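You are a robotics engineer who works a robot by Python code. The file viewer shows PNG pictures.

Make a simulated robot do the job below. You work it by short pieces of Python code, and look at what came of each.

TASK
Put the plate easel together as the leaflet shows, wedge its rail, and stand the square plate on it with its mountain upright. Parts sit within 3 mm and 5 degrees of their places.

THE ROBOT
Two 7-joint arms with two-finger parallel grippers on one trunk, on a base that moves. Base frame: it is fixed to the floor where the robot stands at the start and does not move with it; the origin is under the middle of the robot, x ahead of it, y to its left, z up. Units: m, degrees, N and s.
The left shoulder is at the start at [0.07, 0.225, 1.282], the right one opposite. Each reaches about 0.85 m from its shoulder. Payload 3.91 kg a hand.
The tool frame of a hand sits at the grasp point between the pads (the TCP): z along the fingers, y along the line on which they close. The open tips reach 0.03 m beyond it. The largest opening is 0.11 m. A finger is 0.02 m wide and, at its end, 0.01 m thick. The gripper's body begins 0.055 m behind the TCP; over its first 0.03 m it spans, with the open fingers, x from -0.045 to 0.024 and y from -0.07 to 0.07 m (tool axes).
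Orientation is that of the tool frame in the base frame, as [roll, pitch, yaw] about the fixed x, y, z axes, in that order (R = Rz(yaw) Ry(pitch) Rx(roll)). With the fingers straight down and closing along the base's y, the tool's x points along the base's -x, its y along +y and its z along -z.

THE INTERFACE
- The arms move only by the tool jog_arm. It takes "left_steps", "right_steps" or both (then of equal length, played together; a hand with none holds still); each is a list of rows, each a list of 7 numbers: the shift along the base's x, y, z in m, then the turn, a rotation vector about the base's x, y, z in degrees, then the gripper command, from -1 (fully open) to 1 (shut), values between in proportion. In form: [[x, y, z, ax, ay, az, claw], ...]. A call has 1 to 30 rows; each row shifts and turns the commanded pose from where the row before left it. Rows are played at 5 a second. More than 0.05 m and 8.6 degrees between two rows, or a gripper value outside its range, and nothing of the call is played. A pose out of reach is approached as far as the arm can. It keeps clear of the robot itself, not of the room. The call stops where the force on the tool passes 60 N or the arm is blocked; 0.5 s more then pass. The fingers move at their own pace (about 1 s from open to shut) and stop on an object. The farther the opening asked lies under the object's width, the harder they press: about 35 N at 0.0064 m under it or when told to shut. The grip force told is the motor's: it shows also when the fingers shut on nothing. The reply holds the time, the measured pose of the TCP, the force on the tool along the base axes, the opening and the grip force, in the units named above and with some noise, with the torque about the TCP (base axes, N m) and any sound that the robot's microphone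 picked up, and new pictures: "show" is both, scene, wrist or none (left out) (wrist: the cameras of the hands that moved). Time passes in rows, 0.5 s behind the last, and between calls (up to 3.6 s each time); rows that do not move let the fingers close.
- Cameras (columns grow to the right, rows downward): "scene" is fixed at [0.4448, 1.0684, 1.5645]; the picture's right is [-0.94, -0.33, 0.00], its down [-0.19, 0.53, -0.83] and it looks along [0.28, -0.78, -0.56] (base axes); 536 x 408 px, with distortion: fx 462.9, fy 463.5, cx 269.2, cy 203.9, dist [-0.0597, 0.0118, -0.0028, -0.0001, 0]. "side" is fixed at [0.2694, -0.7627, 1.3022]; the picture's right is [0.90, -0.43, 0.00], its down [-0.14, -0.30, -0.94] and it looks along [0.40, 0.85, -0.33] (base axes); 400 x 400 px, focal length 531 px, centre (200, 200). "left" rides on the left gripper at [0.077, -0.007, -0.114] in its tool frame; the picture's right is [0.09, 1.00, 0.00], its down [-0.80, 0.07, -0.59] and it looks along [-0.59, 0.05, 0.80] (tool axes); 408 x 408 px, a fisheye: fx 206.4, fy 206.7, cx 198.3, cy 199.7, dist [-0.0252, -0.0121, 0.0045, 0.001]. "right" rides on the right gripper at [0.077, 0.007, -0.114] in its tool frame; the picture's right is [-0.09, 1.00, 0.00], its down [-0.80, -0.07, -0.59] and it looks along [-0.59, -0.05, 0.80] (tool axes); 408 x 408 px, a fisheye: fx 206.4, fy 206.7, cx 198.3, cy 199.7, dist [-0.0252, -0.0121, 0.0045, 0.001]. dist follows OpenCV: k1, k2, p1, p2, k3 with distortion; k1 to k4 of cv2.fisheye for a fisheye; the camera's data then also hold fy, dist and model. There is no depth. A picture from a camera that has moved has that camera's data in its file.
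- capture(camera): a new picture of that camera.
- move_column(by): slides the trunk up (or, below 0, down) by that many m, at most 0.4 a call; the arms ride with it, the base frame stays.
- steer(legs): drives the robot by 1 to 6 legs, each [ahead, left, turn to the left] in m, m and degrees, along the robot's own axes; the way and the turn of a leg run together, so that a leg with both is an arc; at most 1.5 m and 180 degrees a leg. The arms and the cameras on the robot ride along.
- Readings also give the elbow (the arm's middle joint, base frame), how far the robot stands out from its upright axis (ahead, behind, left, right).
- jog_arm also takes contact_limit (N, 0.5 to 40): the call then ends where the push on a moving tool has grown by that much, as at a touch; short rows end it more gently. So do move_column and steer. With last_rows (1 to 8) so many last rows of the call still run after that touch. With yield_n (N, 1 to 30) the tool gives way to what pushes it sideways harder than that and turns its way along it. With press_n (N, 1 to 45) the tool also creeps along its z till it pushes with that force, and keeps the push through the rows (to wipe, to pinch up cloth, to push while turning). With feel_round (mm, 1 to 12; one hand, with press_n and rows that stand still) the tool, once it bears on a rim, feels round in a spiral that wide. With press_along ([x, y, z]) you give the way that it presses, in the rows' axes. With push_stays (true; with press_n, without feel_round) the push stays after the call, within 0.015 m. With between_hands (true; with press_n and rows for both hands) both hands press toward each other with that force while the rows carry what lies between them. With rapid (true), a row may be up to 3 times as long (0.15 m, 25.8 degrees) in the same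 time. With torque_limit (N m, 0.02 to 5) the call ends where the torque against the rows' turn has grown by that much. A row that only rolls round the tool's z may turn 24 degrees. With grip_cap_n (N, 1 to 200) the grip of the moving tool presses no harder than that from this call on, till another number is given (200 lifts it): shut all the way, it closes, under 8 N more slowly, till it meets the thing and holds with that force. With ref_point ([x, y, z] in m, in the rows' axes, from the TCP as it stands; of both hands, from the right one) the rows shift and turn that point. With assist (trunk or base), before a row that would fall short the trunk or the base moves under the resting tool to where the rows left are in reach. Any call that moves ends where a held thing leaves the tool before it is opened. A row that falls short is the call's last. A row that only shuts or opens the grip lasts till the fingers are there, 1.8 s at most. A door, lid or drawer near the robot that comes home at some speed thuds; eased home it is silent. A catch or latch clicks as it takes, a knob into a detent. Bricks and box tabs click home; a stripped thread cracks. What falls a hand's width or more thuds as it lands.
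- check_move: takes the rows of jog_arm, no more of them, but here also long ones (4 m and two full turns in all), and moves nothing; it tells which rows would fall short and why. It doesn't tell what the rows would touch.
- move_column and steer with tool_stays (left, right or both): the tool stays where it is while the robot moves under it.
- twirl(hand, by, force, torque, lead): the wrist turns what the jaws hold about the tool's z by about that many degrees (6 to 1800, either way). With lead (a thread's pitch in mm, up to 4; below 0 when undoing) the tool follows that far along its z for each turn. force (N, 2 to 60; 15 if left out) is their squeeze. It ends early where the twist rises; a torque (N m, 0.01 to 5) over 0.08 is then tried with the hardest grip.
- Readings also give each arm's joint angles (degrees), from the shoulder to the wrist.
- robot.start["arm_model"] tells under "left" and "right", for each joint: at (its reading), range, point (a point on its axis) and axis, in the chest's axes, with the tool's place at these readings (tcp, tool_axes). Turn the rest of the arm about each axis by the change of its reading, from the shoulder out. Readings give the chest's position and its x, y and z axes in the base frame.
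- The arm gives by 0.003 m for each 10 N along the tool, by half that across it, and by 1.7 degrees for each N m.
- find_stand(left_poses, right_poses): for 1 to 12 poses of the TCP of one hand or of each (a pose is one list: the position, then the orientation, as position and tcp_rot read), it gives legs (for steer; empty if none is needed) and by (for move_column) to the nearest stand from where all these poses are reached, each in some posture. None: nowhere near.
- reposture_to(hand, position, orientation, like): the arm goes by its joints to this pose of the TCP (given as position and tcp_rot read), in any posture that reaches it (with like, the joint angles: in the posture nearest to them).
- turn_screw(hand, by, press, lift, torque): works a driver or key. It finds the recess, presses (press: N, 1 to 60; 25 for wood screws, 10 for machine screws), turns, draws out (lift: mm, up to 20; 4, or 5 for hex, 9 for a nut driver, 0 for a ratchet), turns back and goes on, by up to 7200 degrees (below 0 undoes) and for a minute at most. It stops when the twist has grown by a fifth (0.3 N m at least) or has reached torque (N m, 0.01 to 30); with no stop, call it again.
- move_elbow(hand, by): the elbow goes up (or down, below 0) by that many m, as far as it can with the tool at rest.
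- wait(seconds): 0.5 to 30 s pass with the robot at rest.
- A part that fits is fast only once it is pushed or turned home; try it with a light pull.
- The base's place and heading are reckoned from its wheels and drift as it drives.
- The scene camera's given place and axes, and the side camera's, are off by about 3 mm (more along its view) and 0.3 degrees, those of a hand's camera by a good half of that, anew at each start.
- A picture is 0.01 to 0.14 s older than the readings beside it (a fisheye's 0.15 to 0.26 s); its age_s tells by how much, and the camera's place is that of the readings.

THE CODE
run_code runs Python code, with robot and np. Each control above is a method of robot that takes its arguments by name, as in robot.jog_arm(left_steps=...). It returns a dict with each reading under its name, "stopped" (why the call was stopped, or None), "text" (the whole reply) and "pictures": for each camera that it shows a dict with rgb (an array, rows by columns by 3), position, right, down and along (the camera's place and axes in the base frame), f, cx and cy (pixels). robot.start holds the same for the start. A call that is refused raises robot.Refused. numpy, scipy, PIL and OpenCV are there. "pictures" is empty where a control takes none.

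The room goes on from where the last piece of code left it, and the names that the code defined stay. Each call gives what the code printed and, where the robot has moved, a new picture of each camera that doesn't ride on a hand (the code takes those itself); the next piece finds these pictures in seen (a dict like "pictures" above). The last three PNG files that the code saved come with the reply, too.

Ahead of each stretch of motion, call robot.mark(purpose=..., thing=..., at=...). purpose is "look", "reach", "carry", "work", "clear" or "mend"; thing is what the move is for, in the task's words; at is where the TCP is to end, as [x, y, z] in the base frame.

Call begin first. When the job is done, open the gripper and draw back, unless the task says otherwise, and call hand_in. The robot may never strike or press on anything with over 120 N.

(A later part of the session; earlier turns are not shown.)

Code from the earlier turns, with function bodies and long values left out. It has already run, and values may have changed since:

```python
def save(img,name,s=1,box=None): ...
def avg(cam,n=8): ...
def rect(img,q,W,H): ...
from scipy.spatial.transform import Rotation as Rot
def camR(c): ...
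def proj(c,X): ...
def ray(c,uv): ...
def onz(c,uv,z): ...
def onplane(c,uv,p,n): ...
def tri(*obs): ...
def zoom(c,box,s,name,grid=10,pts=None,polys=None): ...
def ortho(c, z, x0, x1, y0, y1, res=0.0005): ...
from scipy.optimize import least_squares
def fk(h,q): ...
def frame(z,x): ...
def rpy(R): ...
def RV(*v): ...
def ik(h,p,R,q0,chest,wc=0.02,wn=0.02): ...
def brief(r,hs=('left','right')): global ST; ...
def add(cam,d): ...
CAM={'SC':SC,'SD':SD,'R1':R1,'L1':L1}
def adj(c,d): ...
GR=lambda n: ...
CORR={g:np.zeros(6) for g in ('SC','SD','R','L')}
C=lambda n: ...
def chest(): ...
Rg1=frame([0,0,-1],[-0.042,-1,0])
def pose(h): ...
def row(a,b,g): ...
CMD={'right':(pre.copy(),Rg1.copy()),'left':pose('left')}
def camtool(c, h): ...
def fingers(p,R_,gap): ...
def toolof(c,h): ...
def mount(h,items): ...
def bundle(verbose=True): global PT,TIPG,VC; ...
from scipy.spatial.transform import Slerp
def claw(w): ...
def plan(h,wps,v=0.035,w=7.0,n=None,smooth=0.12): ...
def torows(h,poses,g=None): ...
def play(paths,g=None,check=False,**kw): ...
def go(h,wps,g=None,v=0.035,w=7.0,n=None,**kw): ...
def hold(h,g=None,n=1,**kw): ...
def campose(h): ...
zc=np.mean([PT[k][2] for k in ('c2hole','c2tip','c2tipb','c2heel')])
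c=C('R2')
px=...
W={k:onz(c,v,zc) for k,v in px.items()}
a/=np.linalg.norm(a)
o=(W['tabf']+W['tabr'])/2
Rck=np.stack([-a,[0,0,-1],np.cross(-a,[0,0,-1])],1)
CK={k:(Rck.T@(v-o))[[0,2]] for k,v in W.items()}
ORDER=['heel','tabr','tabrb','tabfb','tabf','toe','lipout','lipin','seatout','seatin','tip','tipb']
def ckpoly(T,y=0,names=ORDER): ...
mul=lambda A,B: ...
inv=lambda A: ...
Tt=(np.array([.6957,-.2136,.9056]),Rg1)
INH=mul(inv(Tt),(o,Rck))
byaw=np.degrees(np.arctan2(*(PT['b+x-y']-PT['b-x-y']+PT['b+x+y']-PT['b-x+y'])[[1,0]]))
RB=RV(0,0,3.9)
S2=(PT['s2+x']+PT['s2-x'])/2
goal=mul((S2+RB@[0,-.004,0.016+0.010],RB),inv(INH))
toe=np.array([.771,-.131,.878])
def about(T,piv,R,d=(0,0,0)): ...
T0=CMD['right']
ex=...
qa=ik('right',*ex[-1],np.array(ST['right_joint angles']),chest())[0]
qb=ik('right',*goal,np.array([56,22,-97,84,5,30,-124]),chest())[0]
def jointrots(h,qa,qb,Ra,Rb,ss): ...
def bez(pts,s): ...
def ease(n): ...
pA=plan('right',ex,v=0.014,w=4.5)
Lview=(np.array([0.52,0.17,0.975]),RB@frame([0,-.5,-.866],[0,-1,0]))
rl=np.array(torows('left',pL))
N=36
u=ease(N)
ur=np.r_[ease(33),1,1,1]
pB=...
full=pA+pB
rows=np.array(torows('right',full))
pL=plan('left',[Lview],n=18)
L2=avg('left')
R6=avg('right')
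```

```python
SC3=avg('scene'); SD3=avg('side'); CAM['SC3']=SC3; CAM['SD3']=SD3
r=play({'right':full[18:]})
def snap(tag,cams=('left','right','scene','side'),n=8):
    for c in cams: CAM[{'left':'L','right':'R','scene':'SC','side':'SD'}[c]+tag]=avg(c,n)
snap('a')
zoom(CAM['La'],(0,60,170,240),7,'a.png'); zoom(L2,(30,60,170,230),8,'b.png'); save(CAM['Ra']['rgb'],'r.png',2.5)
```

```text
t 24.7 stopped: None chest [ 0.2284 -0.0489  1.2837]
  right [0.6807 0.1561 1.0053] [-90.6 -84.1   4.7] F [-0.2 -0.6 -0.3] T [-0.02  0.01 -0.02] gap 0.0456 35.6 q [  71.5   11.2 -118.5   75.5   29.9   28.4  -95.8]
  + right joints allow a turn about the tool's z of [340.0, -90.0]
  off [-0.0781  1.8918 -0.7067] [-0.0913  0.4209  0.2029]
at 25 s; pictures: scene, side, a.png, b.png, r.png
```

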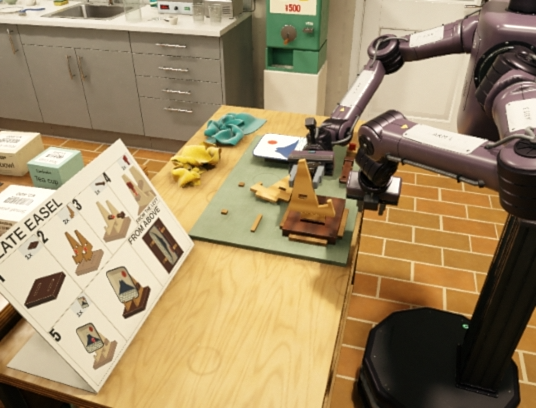

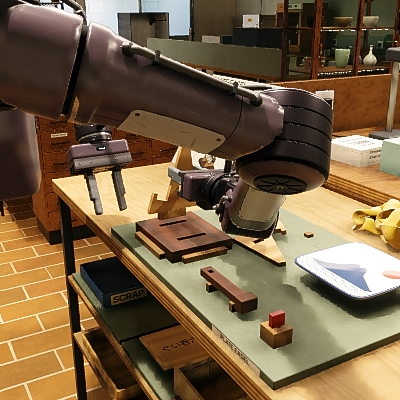

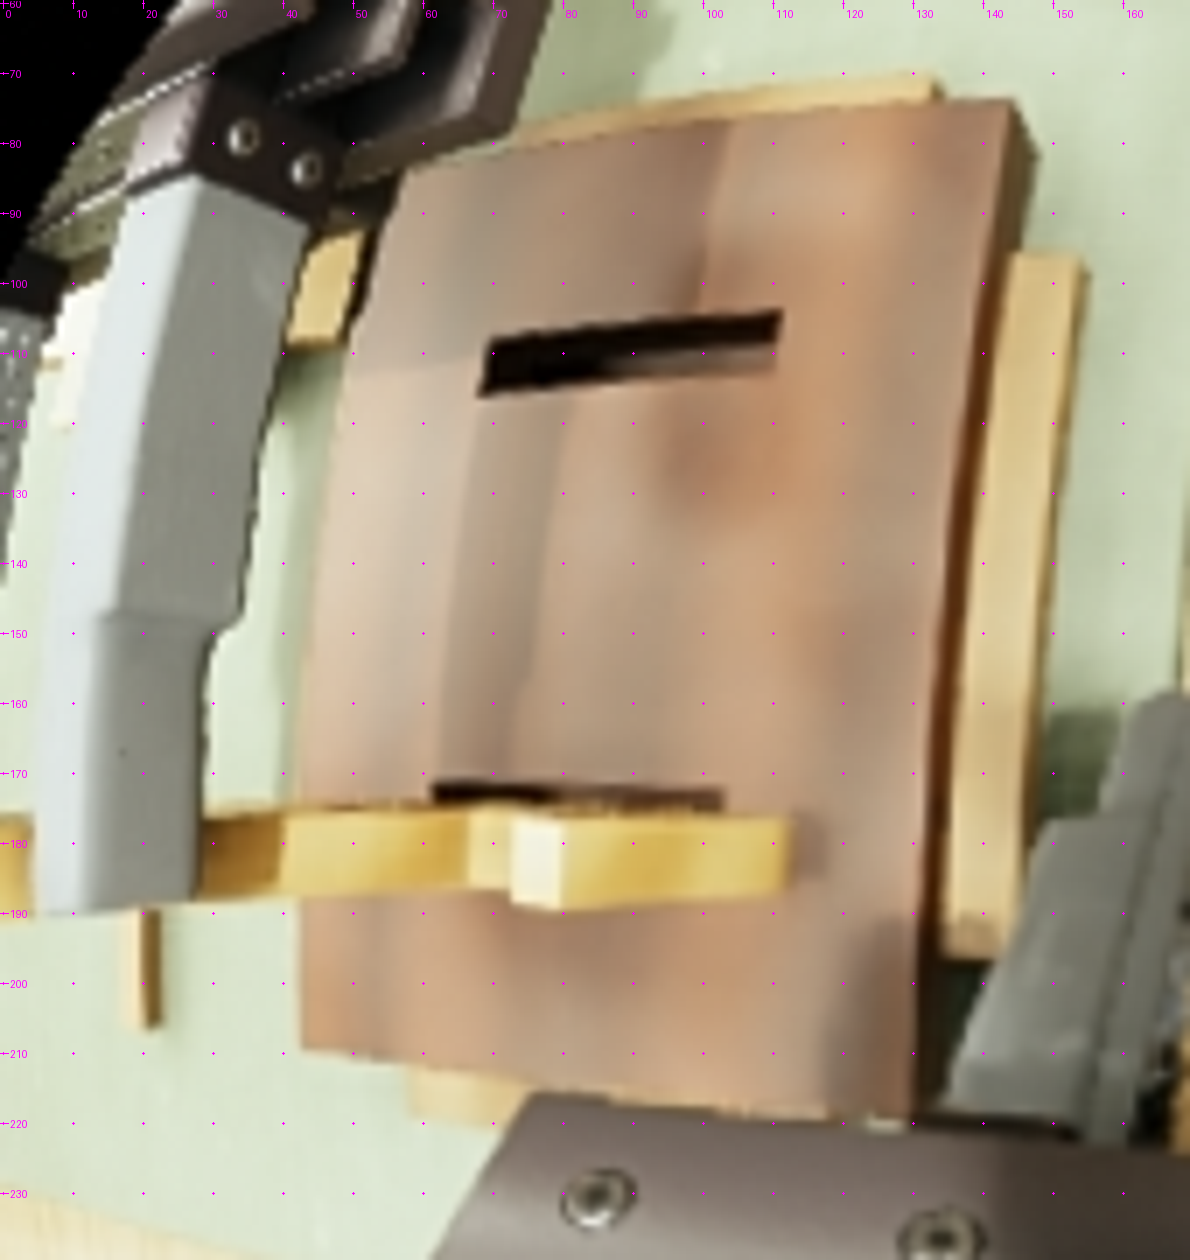

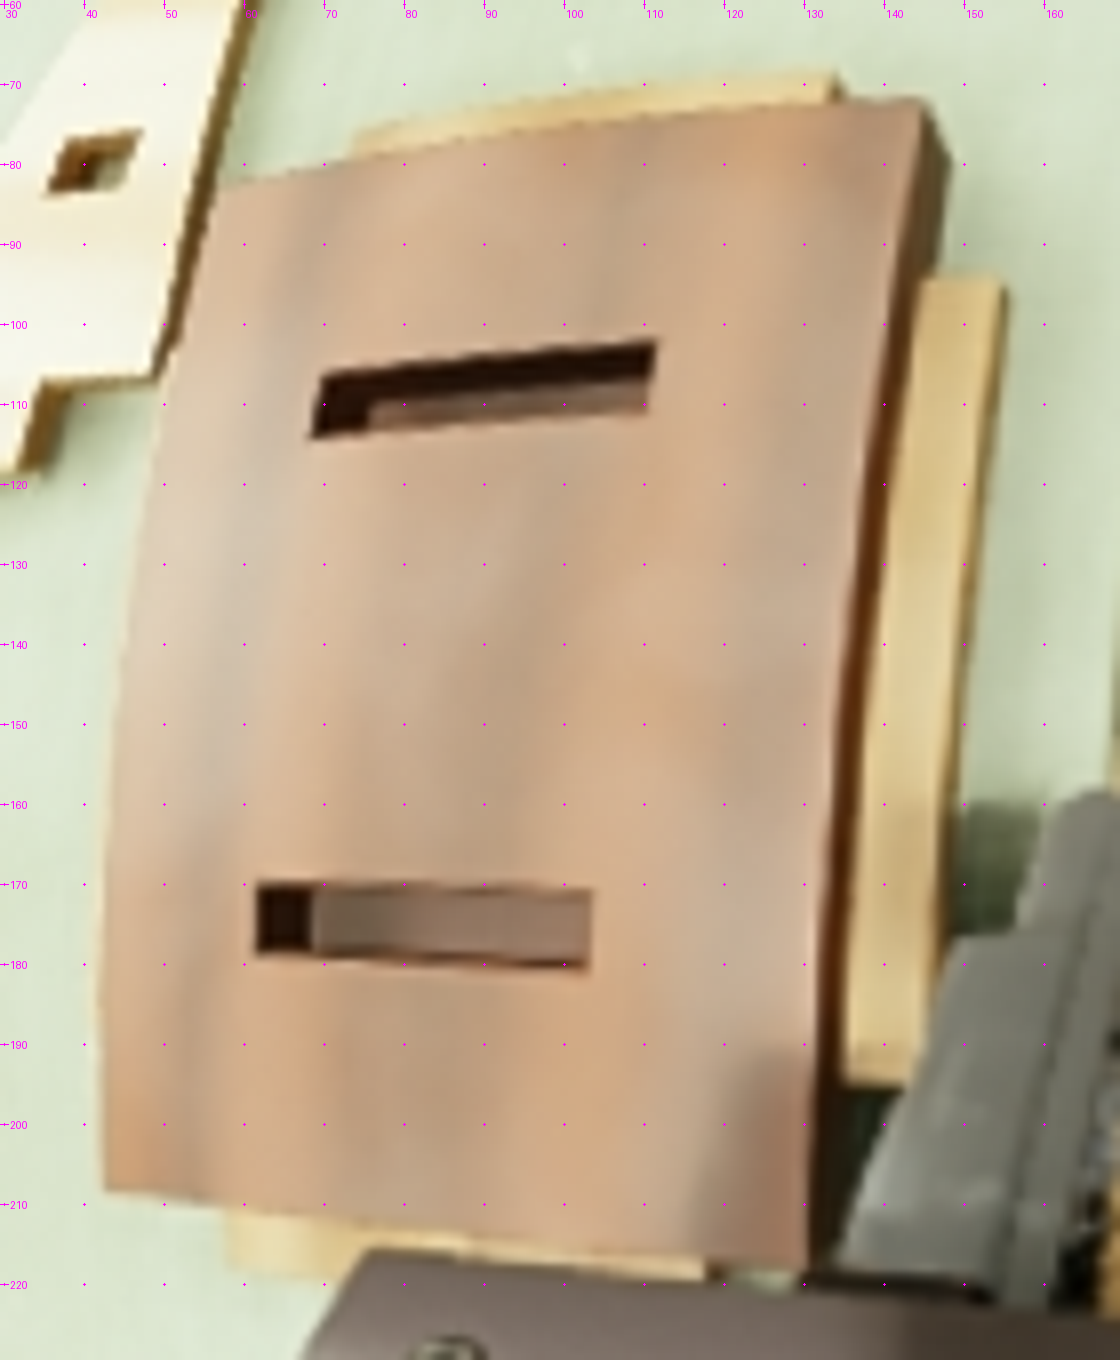

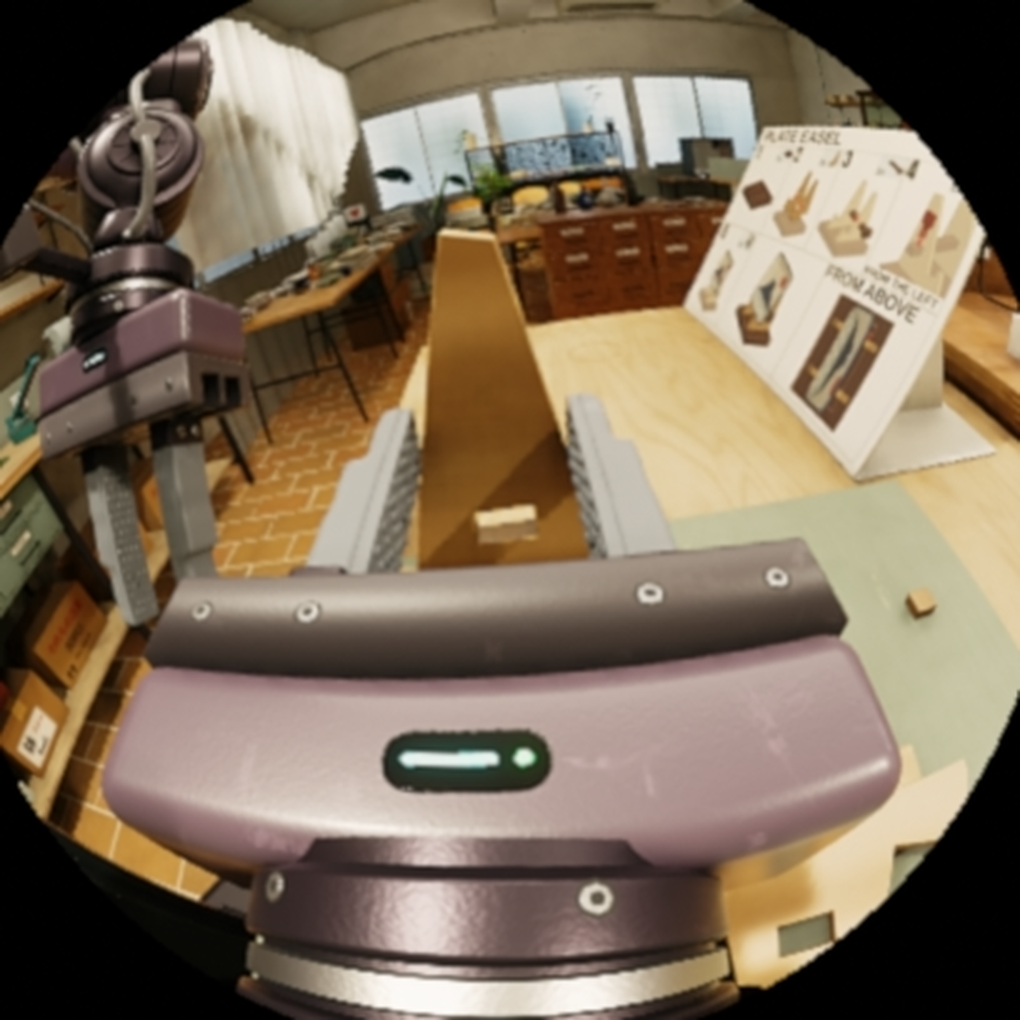

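```python
from scipy.ndimage import map_coordinates, spline_filter
from matplotlib.path import Path as MPath
```

```text
Traceback (most recent call last):
  File "code20", line 3, in <module>
    from matplotlib.path import Path as MPath
ModuleNotFoundError: No module named 'matplotlib'
at 25 s; pictures: none, as the robot has not moved
```

```python
add('L2',{'b-x-y':(144.9,71.8),'b+x+y':(42.3,208.3),'s1-x':(111,106.5),'s1+x':(68.8,110.4),'s2-x':(103.3,176),'s2+x':(61.3,174.2),'c1hole':(41.3,79.8),'railhole':(144.8,12.7)})
bundle(False)
S2=(PT['s2+x']+PT['s2-x'])/2; S1=(PT['s1+x']+PT['s1-x'])/2; print(S1,S2,[PT[k] for k in PT if k[0]=='b' and k[1] in '+-'])
TB=((S1+S2)/2,RB)
def rectp(T,cx,cy,hx,hy,z=0): return np.array([T[0]+T[1]@[cx+a*hx,cy+b*hy,z] for a,b in ((-1,-1),(1,-1),(1,1),(-1,1))])
Tc=mul(pose('right'),INH)
bp=[rectp(TB,0,0,.065,.084),rectp(TB,0,.04,.0305,.005),rectp(TB,0,-.04,.0305,.005)]
zoom(C('SCa'),(270,150,360,250),12,'a.png',polys=bp+[ckpoly(Tc,.009)])
zoom(C('SDa'),(125,140,240,265),10,'b.png',polys=bp+[ckpoly(Tc)])
zoom(C('La'),(0,60,170,240),7,'c.png',polys=bp+[ckpoly(Tc),ckpoly(Tc,.009)])
for uv in [(61.3,169.7),(61.3,178.8),(103.5,170.6),(103.2,181.3),(69.7,106.3),(68,114.5),(111.7,101.8),(110.5,111.2)]: print(RB.T@(onz(C('L2'),uv,TB[0][2])-TB[0])*1000)
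```

```text
rms 0.26948604585848646 tip [0.0092 0.0269] [-0.3287  0.6166 -0.0481  0.6788 -0.8007 -0.4228 -0.0393 -1.0435 -0.1515  0.2534 -0.4977  0.0162  0.6936 -0.1275  0.3802 -0.1044  0.4612 -0.6287 -0.213
 -0.2007]
{'SC': array([ 0.0048, -0.0083,  0.0028,  0.0007,  0.0037,  0.0009]), 'SD': array([ 0.0055, -0.0047,  0.0024,  0.0062,  0.0065, -0.0048]), 'R': array([ 0.0015,  0.0005,  0.0017, -0.0017, -0.0007,  0.    ]), 'L': array([ 0.0005,  0.0005, -0.0005, -0.003 , -0.0006,  0.005 ])}
[0.656  0.0954 0.9005] [0.6502 0.1746 0.901 ] [array([0.7235, 0.0559, 0.8996]), array([0.5948, 0.0468, 0.9002]), array([0.5834, 0.214 , 0.9001]), array([0.711 , 0.2235, 0.9005])]
[30.0302 34.2866  0.    ]
[29.2974 45.1959  0.    ]
[-30.3657  33.8987   0.    ]
[-30.7583  45.6474   0.    ]
[ 29.8577 -44.9304   0.    ]
[ 30.0156 -34.0777   0.    ]
[-30.075  -45.5275   0.    ]
[-30.6296 -33.8461   0.    ]
at 25 s; pictures: a.png, b.png, c.png
```

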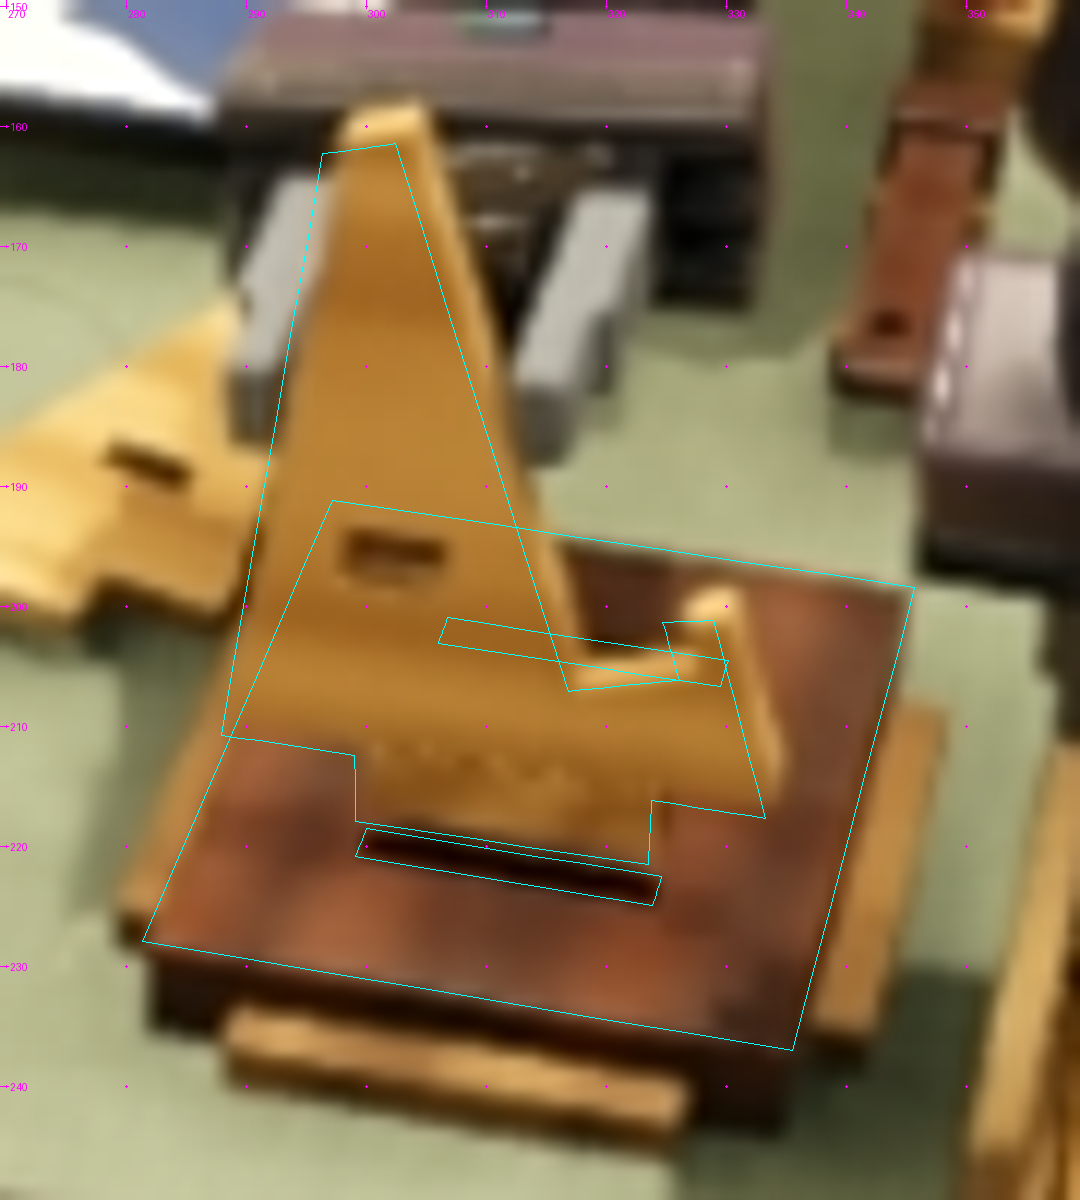

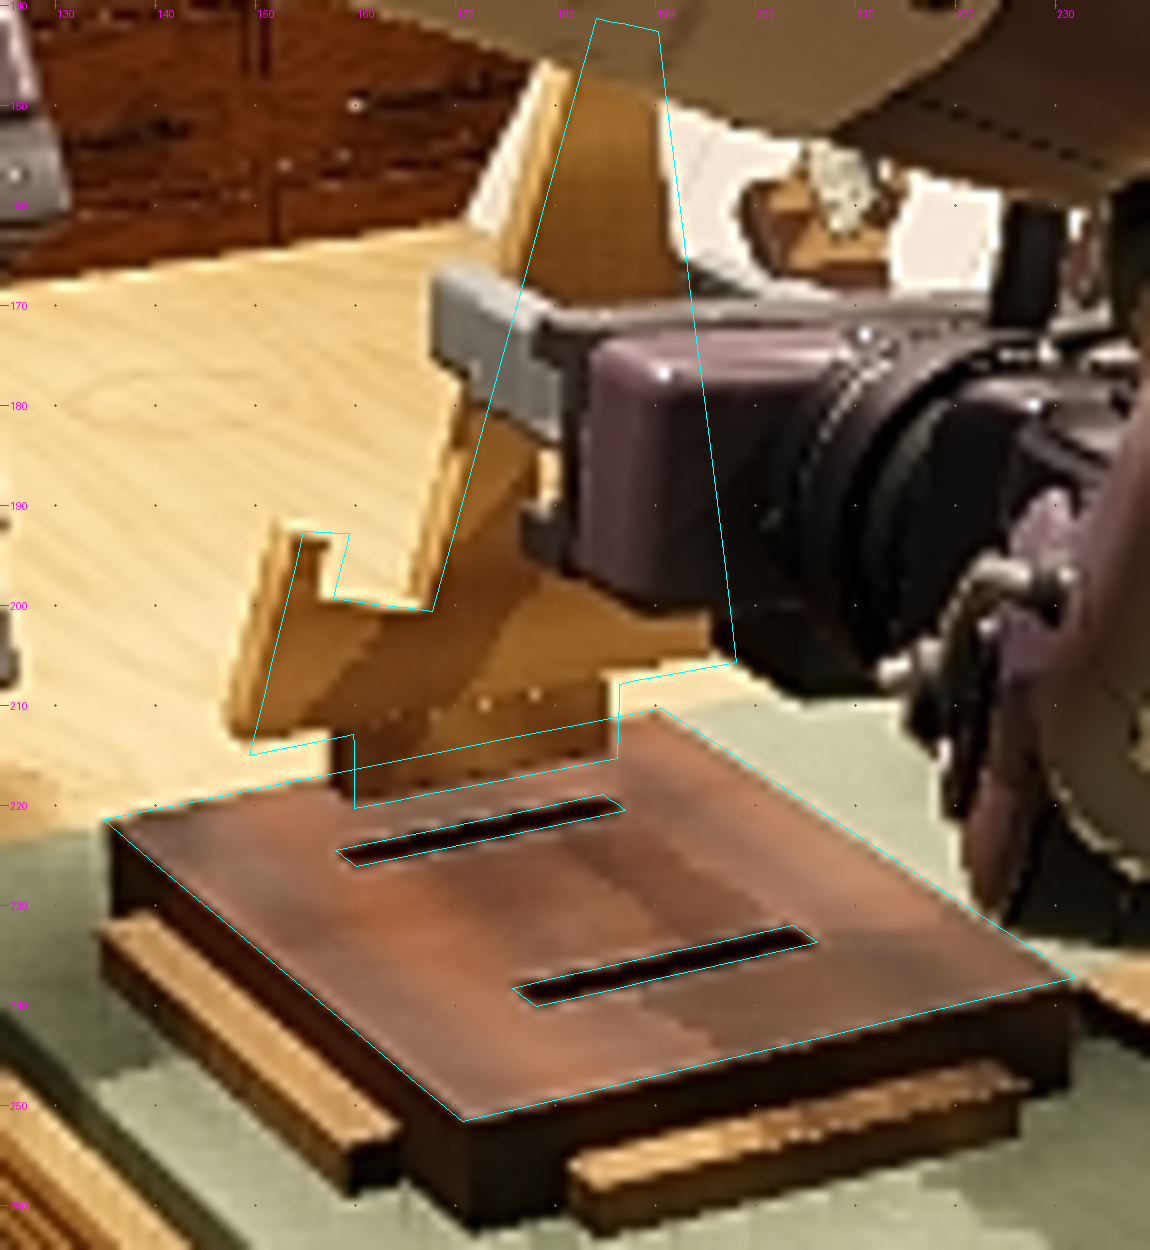

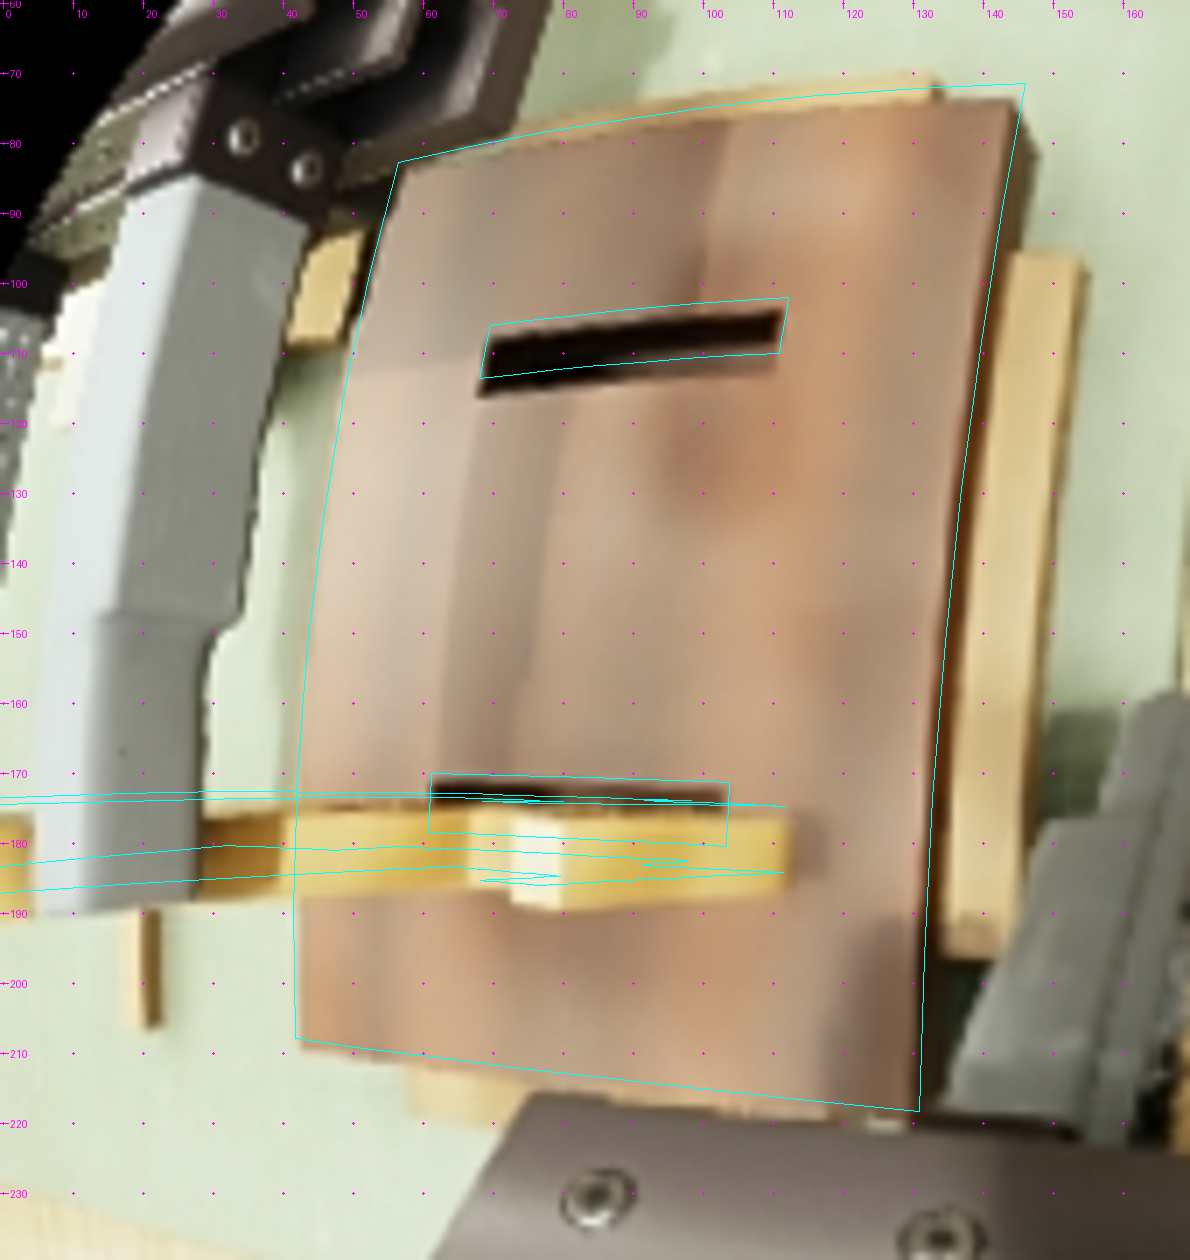

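```python
from scipy.ndimage import map_coordinates, spline_filter
_sp={}
def spl(n):
    if n not in _sp or _sp[n][0] is not CAM[n]['rgb']: _sp[n]=(CAM[n]['rgb'],[spline_filter(255*(CAM[n]['rgb'][...,k]/255.)**1.3) for k in range(3)])
    return _sp[n][1]
def measure(n,c,A,B,rad,end=1.3,thr=4):
    Lp=np.linalg.norm(np.diff(proj(c,np.linspace(A,B,6)),axis=0),axis=1).sum()
    if Lp<2*end+.1: ts=np.array([.5])
    else: ts=np.linspace(end/Lp,1-end/Lp,int(np.clip((Lp-2*end)/1.5+1,2,14)))
    X=A+ts[:,None]*(B-A); u=proj(c,X); t=proj(c,X+1e-3*(B-A))-u; t/=np.linalg.norm(t,axis=1)[:,None]; nn=np.stack([-t[:,1],t[:,0]],1)
    s=np.arange(-rad-.2,rad+.21,.1); G=u[:,None,None]+s[None,:,None,None]*nn[:,None,None]+np.array([-.7,0,.7])[None,None,:,None]*t[:,None,None]
    I=np.stack([map_coordinates(ch,[G[...,1],G[...,0]],prefilter=False,mode='nearest').mean(2) for ch in spl(n)],-1)
    g=np.linalg.norm(np.gradient(I,.1,axis=1),axis=-1); out=[]
    H,W_=CAM[n]['rgb'].shape[:2]
    for i in range(len(ts)):
        if not(2<u[i,0]<W_-3 and 2<u[i,1]<H-3): continue
        pk=[j for j in range(1,len(s)-1) if g[i,j]>=g[i,j-1] and g[i,j]>g[i,j+1] and g[i,j]>thr]
        if not pk: continue
        j=max(pk,key=lambda j:g[i,j]*np.exp(-.5*(s[j]/rad)**2)); out.append(np.r_[ts[i],u[i]+s[j]*nn[i],nn[i],min(1,g[i,j]/25)])
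    return np.array(out).reshape(-1,6)
def efit(par,sig,model,rads=(2.5,1.5,1.0,1.0),show=True):
    """par: name->array start (and prior); sig: name->sigma of the free ones; model(par)->{view:(cam,[(A,B)...])}"""
    par={k:np.atleast_1d(np.array(v,float)) for k,v in par.items()}; free=list(sig)
    x0=np.concatenate([par[k] for k in free]); sg=np.concatenate([np.broadcast_to(sig[k],par[k].shape) for k in free]).astype(float)
    def un(x):
        p=dict(par); i=0
        for k in free: p[k]=x[i:i+len(par[k])]; i+=len(par[k])
        return p
    x=x0.copy()
    for rad in rads:
        M={}
        for n,(c,sgs) in model(un(x)).items():
            ms=[measure(n,c,np.array(A),np.array(B),rad*(.6 if n[0]=='S' and rad>1 else 1)) for A,B in sgs]
            M[n]=(np.vstack(ms),np.concatenate([[i]*len(m) for i,m in enumerate(ms)]).astype(int))
        def f(x,parts=False):
            out={}
            for n,(c,sgs) in model(un(x)).items():
                m,ix=M[n]; S_=np.array(sgs)[ix]; X=S_[:,0]+m[:,:1]*(S_[:,1]-S_[:,0])
                out[n]=((proj(c,X)-m[:,1:3])*m[:,3:5]).sum(1)*(1 if parts else m[:,5]/.25)
            if parts: return out
            r_=np.concatenate(list(out.values())); r_=np.sign(r_)*np.sqrt(4*np.log1p(r_**2/4))
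            return np.r_[r_,(x-x0)/sg]
        s=least_squares(f,x,x_scale=sg); x=s.x
    sd=un(np.sqrt(np.diag(np.linalg.inv(s.jac.T@s.jac)))); p=un(x)
    if show:
        print({n:(len(v),round(float(np.median(abs(v))),2)) for n,v in f(x,True).items()})
        for k in free: print(' ',k,p[k].round(2),'+-',sd[k].round(2))
    return p
def T6(T,d): return (T[0]+T[1]@np.array(d[:3])/1000,T[1]@RV(d[3:]))
def cam6(c,d): return adj(c,np.r_[np.array(d[:3])/1000,np.radians(d[3:])])
def loop(P_,sel=None): 
    L_=[(P_[i],P_[(i+1)%len(P_)]) for i in range(len(P_))]; return L_ if sel is None else [L_[i] for i in sel]
def part(sg,a,b): return (sg[0]+a*(sg[1]-sg[0]),sg[0]+b*(sg[1]-sg[0]))
def basesegs(T,d):
    d=np.array(d)/1000
    return loop(rectp(T,0,0,d[0],d[1])),loop(rectp(T,d[5],-d[2],d[3],d[4])),loop(rectp(T,d[5],d[2],d[3],d[4]))   # each: -y,+x,+y,-x edges
CC={n:C(n) for n in CAM}
def m_base(p):
    o,s1,s2=basesegs(T6(TB,p['T']),p['d']); out={}
    for n in ('L2','L1','R1','SC','SD'):
        sg=o+s1+s2
        if n=='L1': sg=[o[0],o[3],part(o[1],0,.8),part(o[2],.6,1)]+s1+s2
        if n=='L2': sg=[o[0],o[3],part(o[1],.2,1),o[2]]+s1+s2
        if n[0]=='S': sg=o+[s1[0],s1[2],s2[0],s2[2]]
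        out[n]=(cam6(CC[n],p[n]),sg)
    return out
z6=np.zeros(6); hs=[1,1,1,.2,.2,.2]
PB=efit(dict(T=z6,d=[64.3,83.7,39.7,30.3,5.6,0],L2=z6,L1=z6,R1=z6,SC=z6,SD=z6),dict(T=[2,2,2,.2,.2,1],d=2,L2=hs,L1=hs,R1=hs,SC=[3,3,3,.2,.2,.2],SD=[3,3,3,.2,.2,.2]),m_base)
```

```text
{'L2': (130, 0.18), 'L1': (113, 0.21), 'R1': (115, 0.12), 'SC': (112, 0.11), 'SD': (112, 0.1)}
  T [ 0.76  1.44 -0.14  0.22  0.14  0.19] +- [0.83 0.79 0.91 0.09 0.12 0.1 ]
  d [64.97 84.76 39.75 30.25  5.53 -0.42] +- [0.14 0.17 0.09 0.11 0.04 0.11]
  L2 [ 0.41  0.4  -0.74  0.27  0.17  0.09] +- [0.72 0.76 0.74 0.12 0.13 0.11]
  L1 [ 0.43 -0.04  1.31 -0.01 -0.22  0.14] +- [0.85 0.86 0.75 0.12 0.12 0.12]
  R1 [-0.45  0.22 -1.15  0.03 -0.07  0.01] +- [0.81 0.89 0.86 0.13 0.1  0.11]
  SC [-2.57  4.07  6.56 -0.16 -0.05  0.18] +- [2.21 2.13 2.35 0.1  0.11 0.13]
  SD [-0.45  1.39 -4.92 -0.13 -0.03  0.03] +- [1.99 1.89 2.18 0.1  0.11 0.11]
at 25 s; pictures: none, as the robot has not moved
```

```python
TB0=TB; TB=T6(TB,PB['T']); BD=PB['d']; print(TB)
FIX={n:cam6(CC[n],PB[n]) for n in ('SC','SD')}
def C(n):
    if n[0]=='S': c=dict(FIX[n[:2]]); c['rgb']=CAM[n]['rgb']; return c
    return adj(CAM[n],CORR[n[0]])
NAMES=ORDER+['h1','h2','h3','h4']
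def shape(v):
    heel,toe,tw,td=v[:4]; d=dict(heel=(heel,0),tabr=(tw,0),tabrb=(tw,-td),tabfb=(-tw,-td),tabf=(-tw,0),toe=(toe,0))
    for i,k in enumerate(['lipout','lipin','seatout','seatin','tip','tipb']): d[k]=tuple(v[4+2*i:6+2*i])
    hx,hz,a,b=v[16:20]; d.update(h1=(hx-a,hz+b),h2=(hx+a,hz+b),h3=(hx+a,hz-b),h4=(hx-a,hz-b)); return d
sh0=np.r_[57.5,-52.7,30,16,np.concatenate([CK[k] for k in ['lipout','lipin','seatout','seatin','tip','tipb']])*1000,25.7,45,9.8,6]
def cseg(T,sh,th,spec):
    d=shape(sh); out=[]
    P_=lambda k,s:T[0]+T[1]@np.array([d[k][0],s*th/2,d[k][1]])/1000
    for it in spec.split():
        if it[0]=='|': out.append((P_(it[1:],-1),P_(it[1:],1))); continue
        s=1 if it[0]=='+' else -1; f=it[1:].split(','); sg=(P_(f[0],s),P_(f[1],s))
        out.append(part(sg,float(f[2]),float(f[3])) if len(f)>2 else sg)
    return out
SLOT={1:T6(TB,[BD[5],-BD[2],0,0,0,0]),2:T6(TB,[BD[5],BD[2],0,0,0,0])}
Tlie=(o+Rck@[0,.005,0],Rck)
def regL(n,sel):
    o_,s1,s2=basesegs(TB,BD); c=C(n)
    p=efit({'c':z6},{'c':[1.5,1.5,1.5,.3,.3,.3]},lambda p:{n:(cam6(c,p['c']),sel(o_,s1,s2))},rads=(3,2,1,1)); return cam6(c,p['c'])
cLa=regL('La',lambda o,s1,s2:[part(o[0],0,.8),o[3],part(o[1],.35,.7),part(o[1],.87,1),o[2]]+s1)
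HOLE='-h1,h2 -h2,h3 -h3,h4 -h4,h1 '
def m_ck(p):
    T=T6(SLOT[2],p['T']); sh=p['sh']; th=p['th'][0]
    return {'R2':(C('R2'),cseg(T6(Tlie,p['T2']),sh,th,HOLE+'-heel,tabr -tabr,tabrb -tabrb,tabfb -tabfb,tabf -tabf,toe,0,.6 -toe,lipout,.4,1 -lipout,lipin -lipin,seatout -seatout,seatin -seatin,tip -tip,tipb -tipb,heel')),
     'La':(cLa,cseg(T,sh,th,'-toe,lipout +toe,lipout |toe |lipout |lipin |seatin +lipout,lipin +seatin,tip,0,.35 -seatin,tip,.0,.35')),
     'SCa':(C('SCa'),cseg(T,sh,th,'+heel,tabr +tabr,tabrb +tabrb,tabfb +tabf,toe -toe,lipout -seatin,tip,.7,1 -seatin,tip,0.05,.25 +tipb,heel -tip,tipb +h1,h2 +h4,h1 +h2,h3')),
     'SDa':(C('SDa'),cseg(T,sh,th,'-heel,tabr,.2,1 -tabr,tabrb -tabrb,tabfb +tabfb,tabf -tabf,toe,.3,1 +toe,lipout -lipin,seatout +seatin,tip,0,.25 -tipb,heel,.15,.35'))}
PC=efit(dict(T=[0,2.5,26,0,0,0],T2=z6,sh=sh0,th=10),dict(T=[3,3,3,.7,.7,.7],T2=[2,1,2,.3,1,.3],sh=1.5,th=1),m_ck,rads=(2,1.5,1,1))
def ckp(T,s,names=ORDER,sh=None):
    d=shape(SH if sh is None else sh); return np.array([T[0]+T[1]@np.array([d[k][0],s*TH/2,d[k][1]])/1000 for k in names])
SH=PC['sh']; TH=PC['th'][0]; T=T6(SLOT[2],PC['T'])
bp=[rectp(TB,0,0,BD[0]/1e3,BD[1]/1e3)]+[rectp(SLOT[i],0,0,BD[3]/1e3,BD[4]/1e3) for i in (1,2)]
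HN=['h1','h2','h3','h4']
zoom(C('SCa'),(270,150,360,250),12,'a.png',polys=bp+[ckp(T,1),ckp(T,1,HN)])
zoom(C('SDa'),(125,140,240,265),10,'b.png',polys=bp+[ckp(T,-1)])
zoom(cLa,(0,60,170,240),7,'c.png',polys=bp+[ckp(T,1),ckp(T,-1)])
```

```text
(array([0.6538, 0.1365, 0.9006]), array([[ 0.9974, -0.0714,  0.0027],
       [ 0.0714,  0.9974, -0.0036],
       [-0.0025,  0.0038,  1.    ]]))
{'La': (101, 0.2)}
  c [ 1.61 -1.87 -2.95  0.43  0.05  0.12] +- [0.42 0.62 0.45 0.13 0.12 0.08]
{'R2': (138, 0.12), 'La': (85, 0.12), 'SCa': (73, 0.31), 'SDa': (64, 0.19)}
  T [-0.28  3.12 29.12  0.03  0.23  0.26] +- [0.15 0.12 0.13 0.14 0.15 0.11]
  T2 [-0.16  1.85 -0.03 -0.07  0.1  -0.58] +- [0.13 0.37 0.27 0.25 0.15 0.21]
  sh [ 59.33 -52.52  30.05  16.64 -40.87  42.06 -32.96  40.83 -33.45  28.9  -12.42  20.91  26.29 139.18  39.29 135.35  25.9   44.47  10.04   6.05] +- [0.22 0.18 0.11 0.14 0.19 0.3  0.34 0.44 0.38 0.33 0.17 0.21 0.4  0.32 0.39 0.34 0.2  0.16 0.1  0.08]
  th [10.] +- [0.07]
at 25 s; pictures: a.png, b.png, c.png
```

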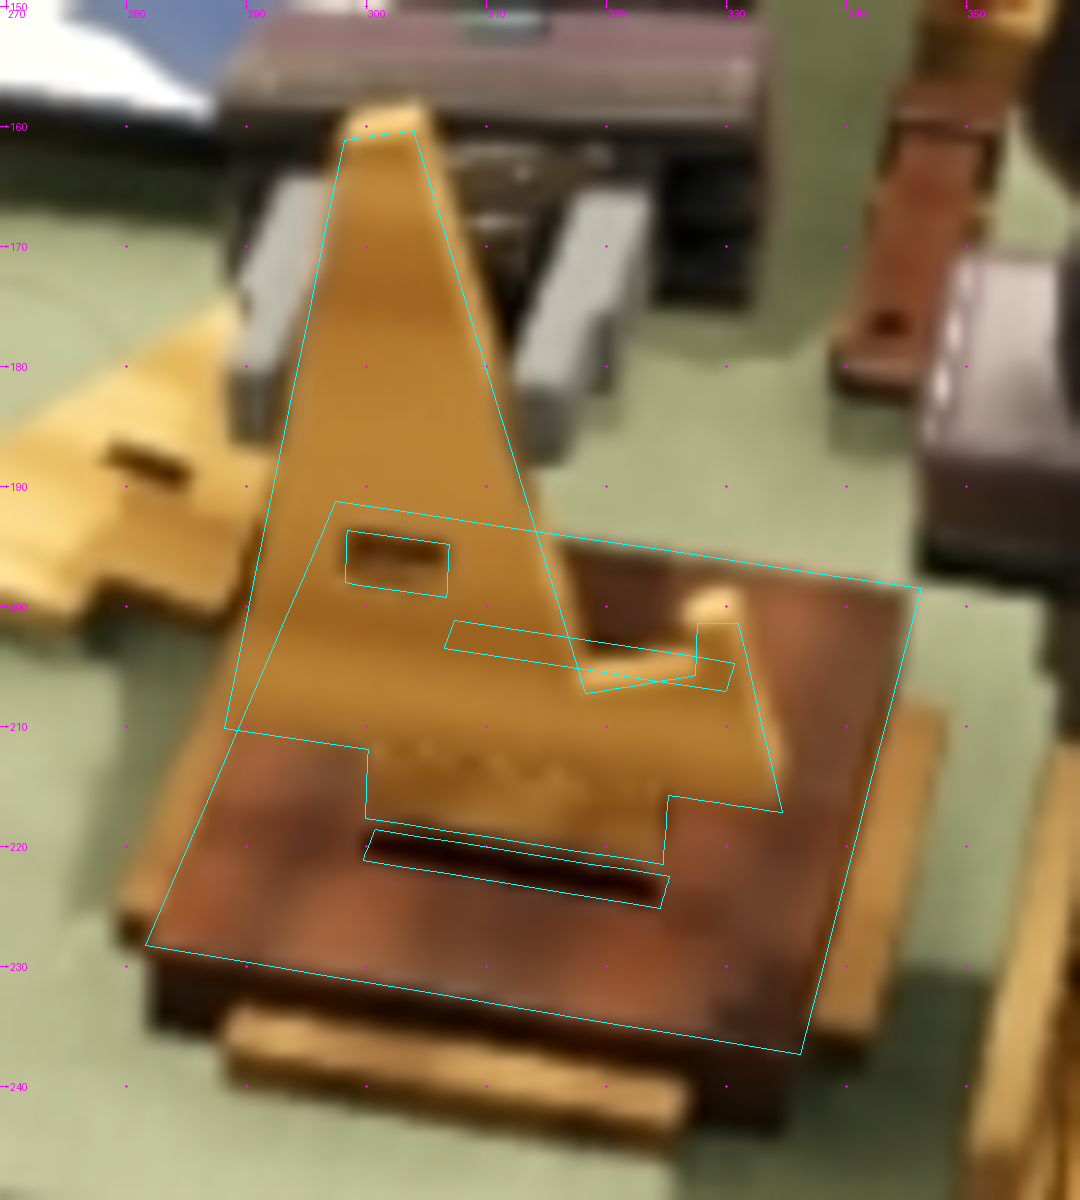

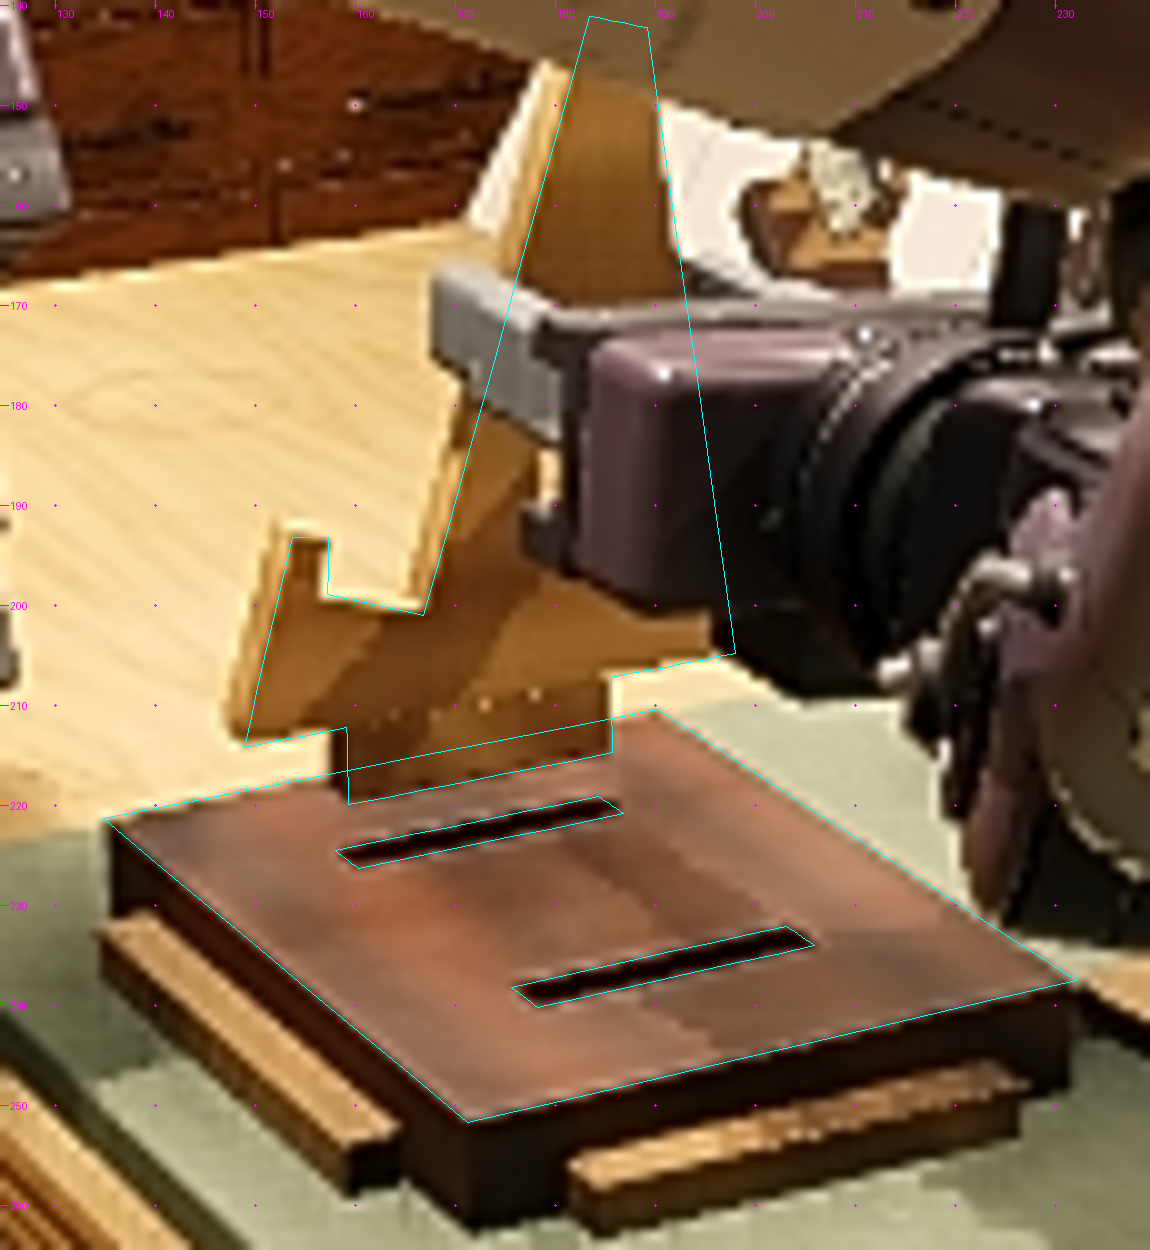

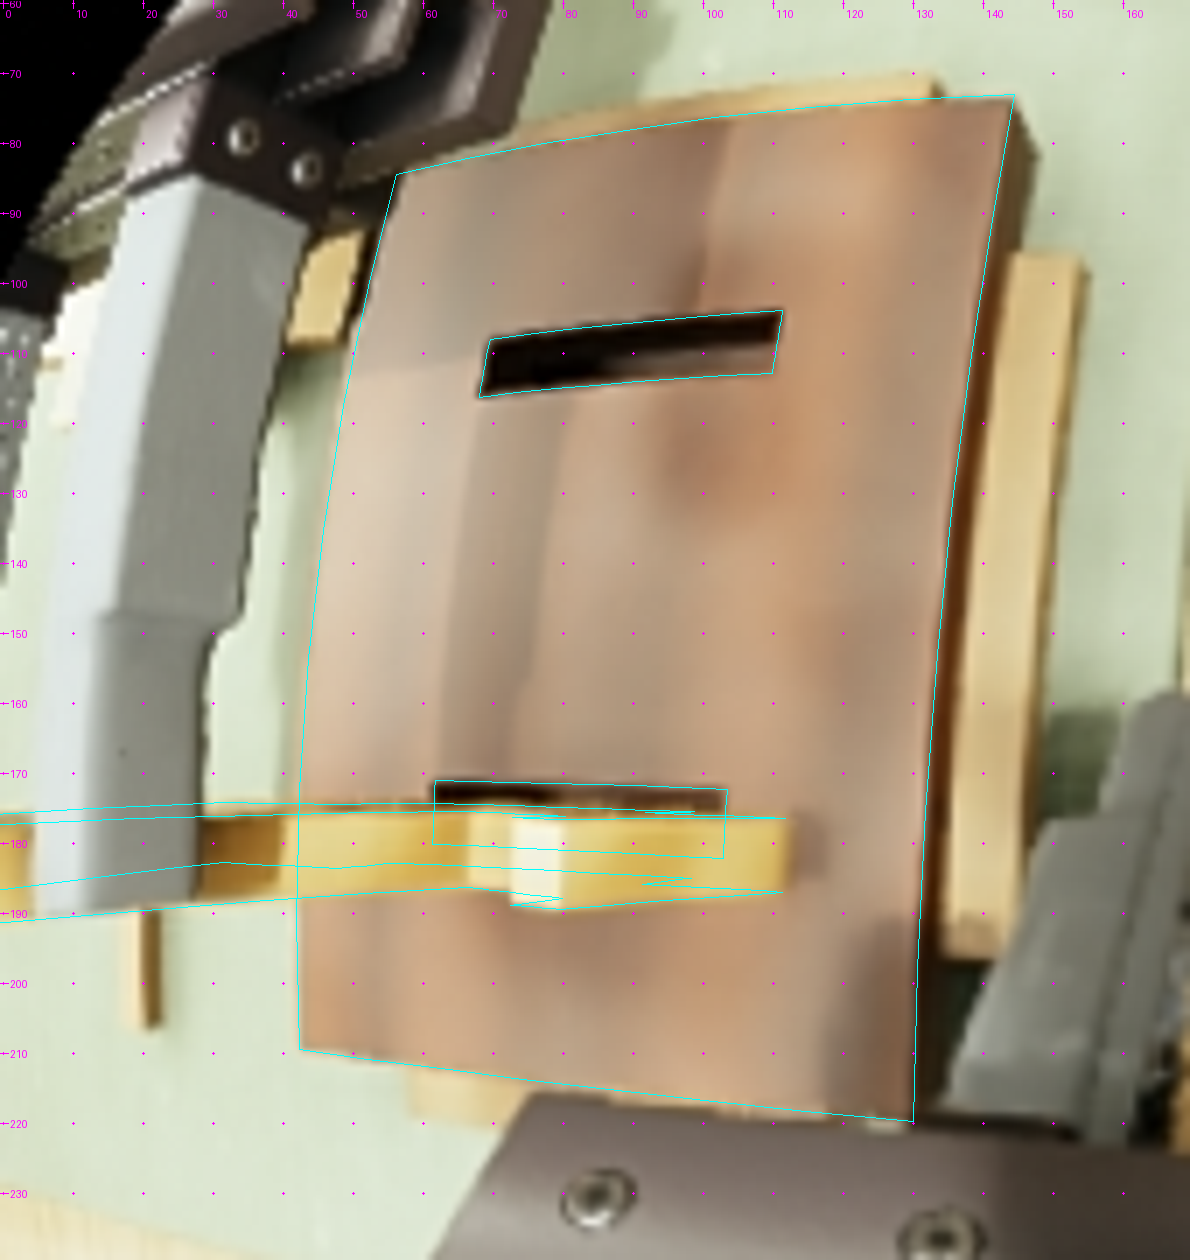

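```python
def retarget(h,Tnow,Twant):
    D=mul(Twant,inv(Tnow)); return mul(D,CMD[h])
want=[0,0,19.5,0,0,0]
go('right',[retarget('right',T6(SLOT[2],PC['T']),T6(SLOT[2],want))],n=3)
snap('b')
SPL='-toe,lipout +toe,lipout |toe |lipout |lipin |seatin +lipout,lipin +seatin,tip,0,.35 -seatin,tip,.0,.35'
SPC='+heel,tabr +tabr,tabrb +tabf,toe -toe,lipout -seatin,tip,.7,1 -seatin,tip,0.05,.25 +tipb,heel -tip,tipb +h1,h2 +h4,h1 +h2,h3'
SPD='-heel,tabr,.2,1 -tabr,tabrb +tabfb,tabf -tabf,toe,.3,1 +toe,lipout -lipin,seatout +seatin,tip,0,.25 -tipb,heel,.15,.35'
def fitck(tag,slot,guess,cL,specs=None,sig=[2,2,2,.5,.5,.5]):
    specs=specs or (SPL,SPC,SPD)
    def m(p):
        T=T6(SLOT[slot],p['T'])
        return {n+tag:(c,cseg(T,SH,TH,s)) for n,c,s in zip(('L','SC','SD'),(cL,C('SC'+tag),C('SD'+tag)),specs) if s}
    d=efit(dict(T=guess),dict(T=sig),m,rads=(2,1.5,1,1))['T']; T=T6(SLOT[slot],d)
    zoom(C('SC'+tag),(270,135,360,250),9,'a.png',polys=bp+[ckp(T,1),ckp(T,1,HN)])
    zoom(C('SD'+tag),(125,140,240,265),8,'b.png',polys=bp+[ckp(T,-1)])
    zoom(cL,(0,50,170,230),6,'c.png',polys=bp+[ckp(T,1),ckp(T,-1)])
    return d
selA=lambda o,s1,s2:[part(o[0],0,.7),o[3],part(o[1],.4,.7),part(o[1],.87,1),o[2]]+s1
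cL=regL('Lb',selA); dT=fitck('b',2,want,cL)
```

```text
t 25.7 stopped: None chest [ 0.2285 -0.0489  1.2837]
  right [0.6831 0.1512 0.9946] [-90.1 -84.7   3.7] F [ 0.5  0.  -0.7] T [0.02 0.02 0.04] gap 0.0456 34.6 q [  70.3   11.1 -118.8   74.3   30.5   28.8  -96.7]
  + right joints allow a turn about the tool's z of [340.0, -90.0]
  off [ 2.2724  0.1759 -1.9074] [ 0.0131  0.0604 -0.0386]
{'Lb': (100, 0.2)}
  c [ 2.77 -2.86 -1.81  0.51  0.4   0.3 ] +- [0.43 0.65 0.46 0.13 0.12 0.09]
{'Lb': (84, 0.2), 'SCb': (63, 0.2), 'SDb': (50, 0.2)}
  T [ 1.85 -0.29 19.96  0.4  -0.12 -0.08] +- [0.09 0.12 0.09 0.14 0.08 0.1 ]
at 26 s; pictures: scene, side, a.png, b.png, c.png
```

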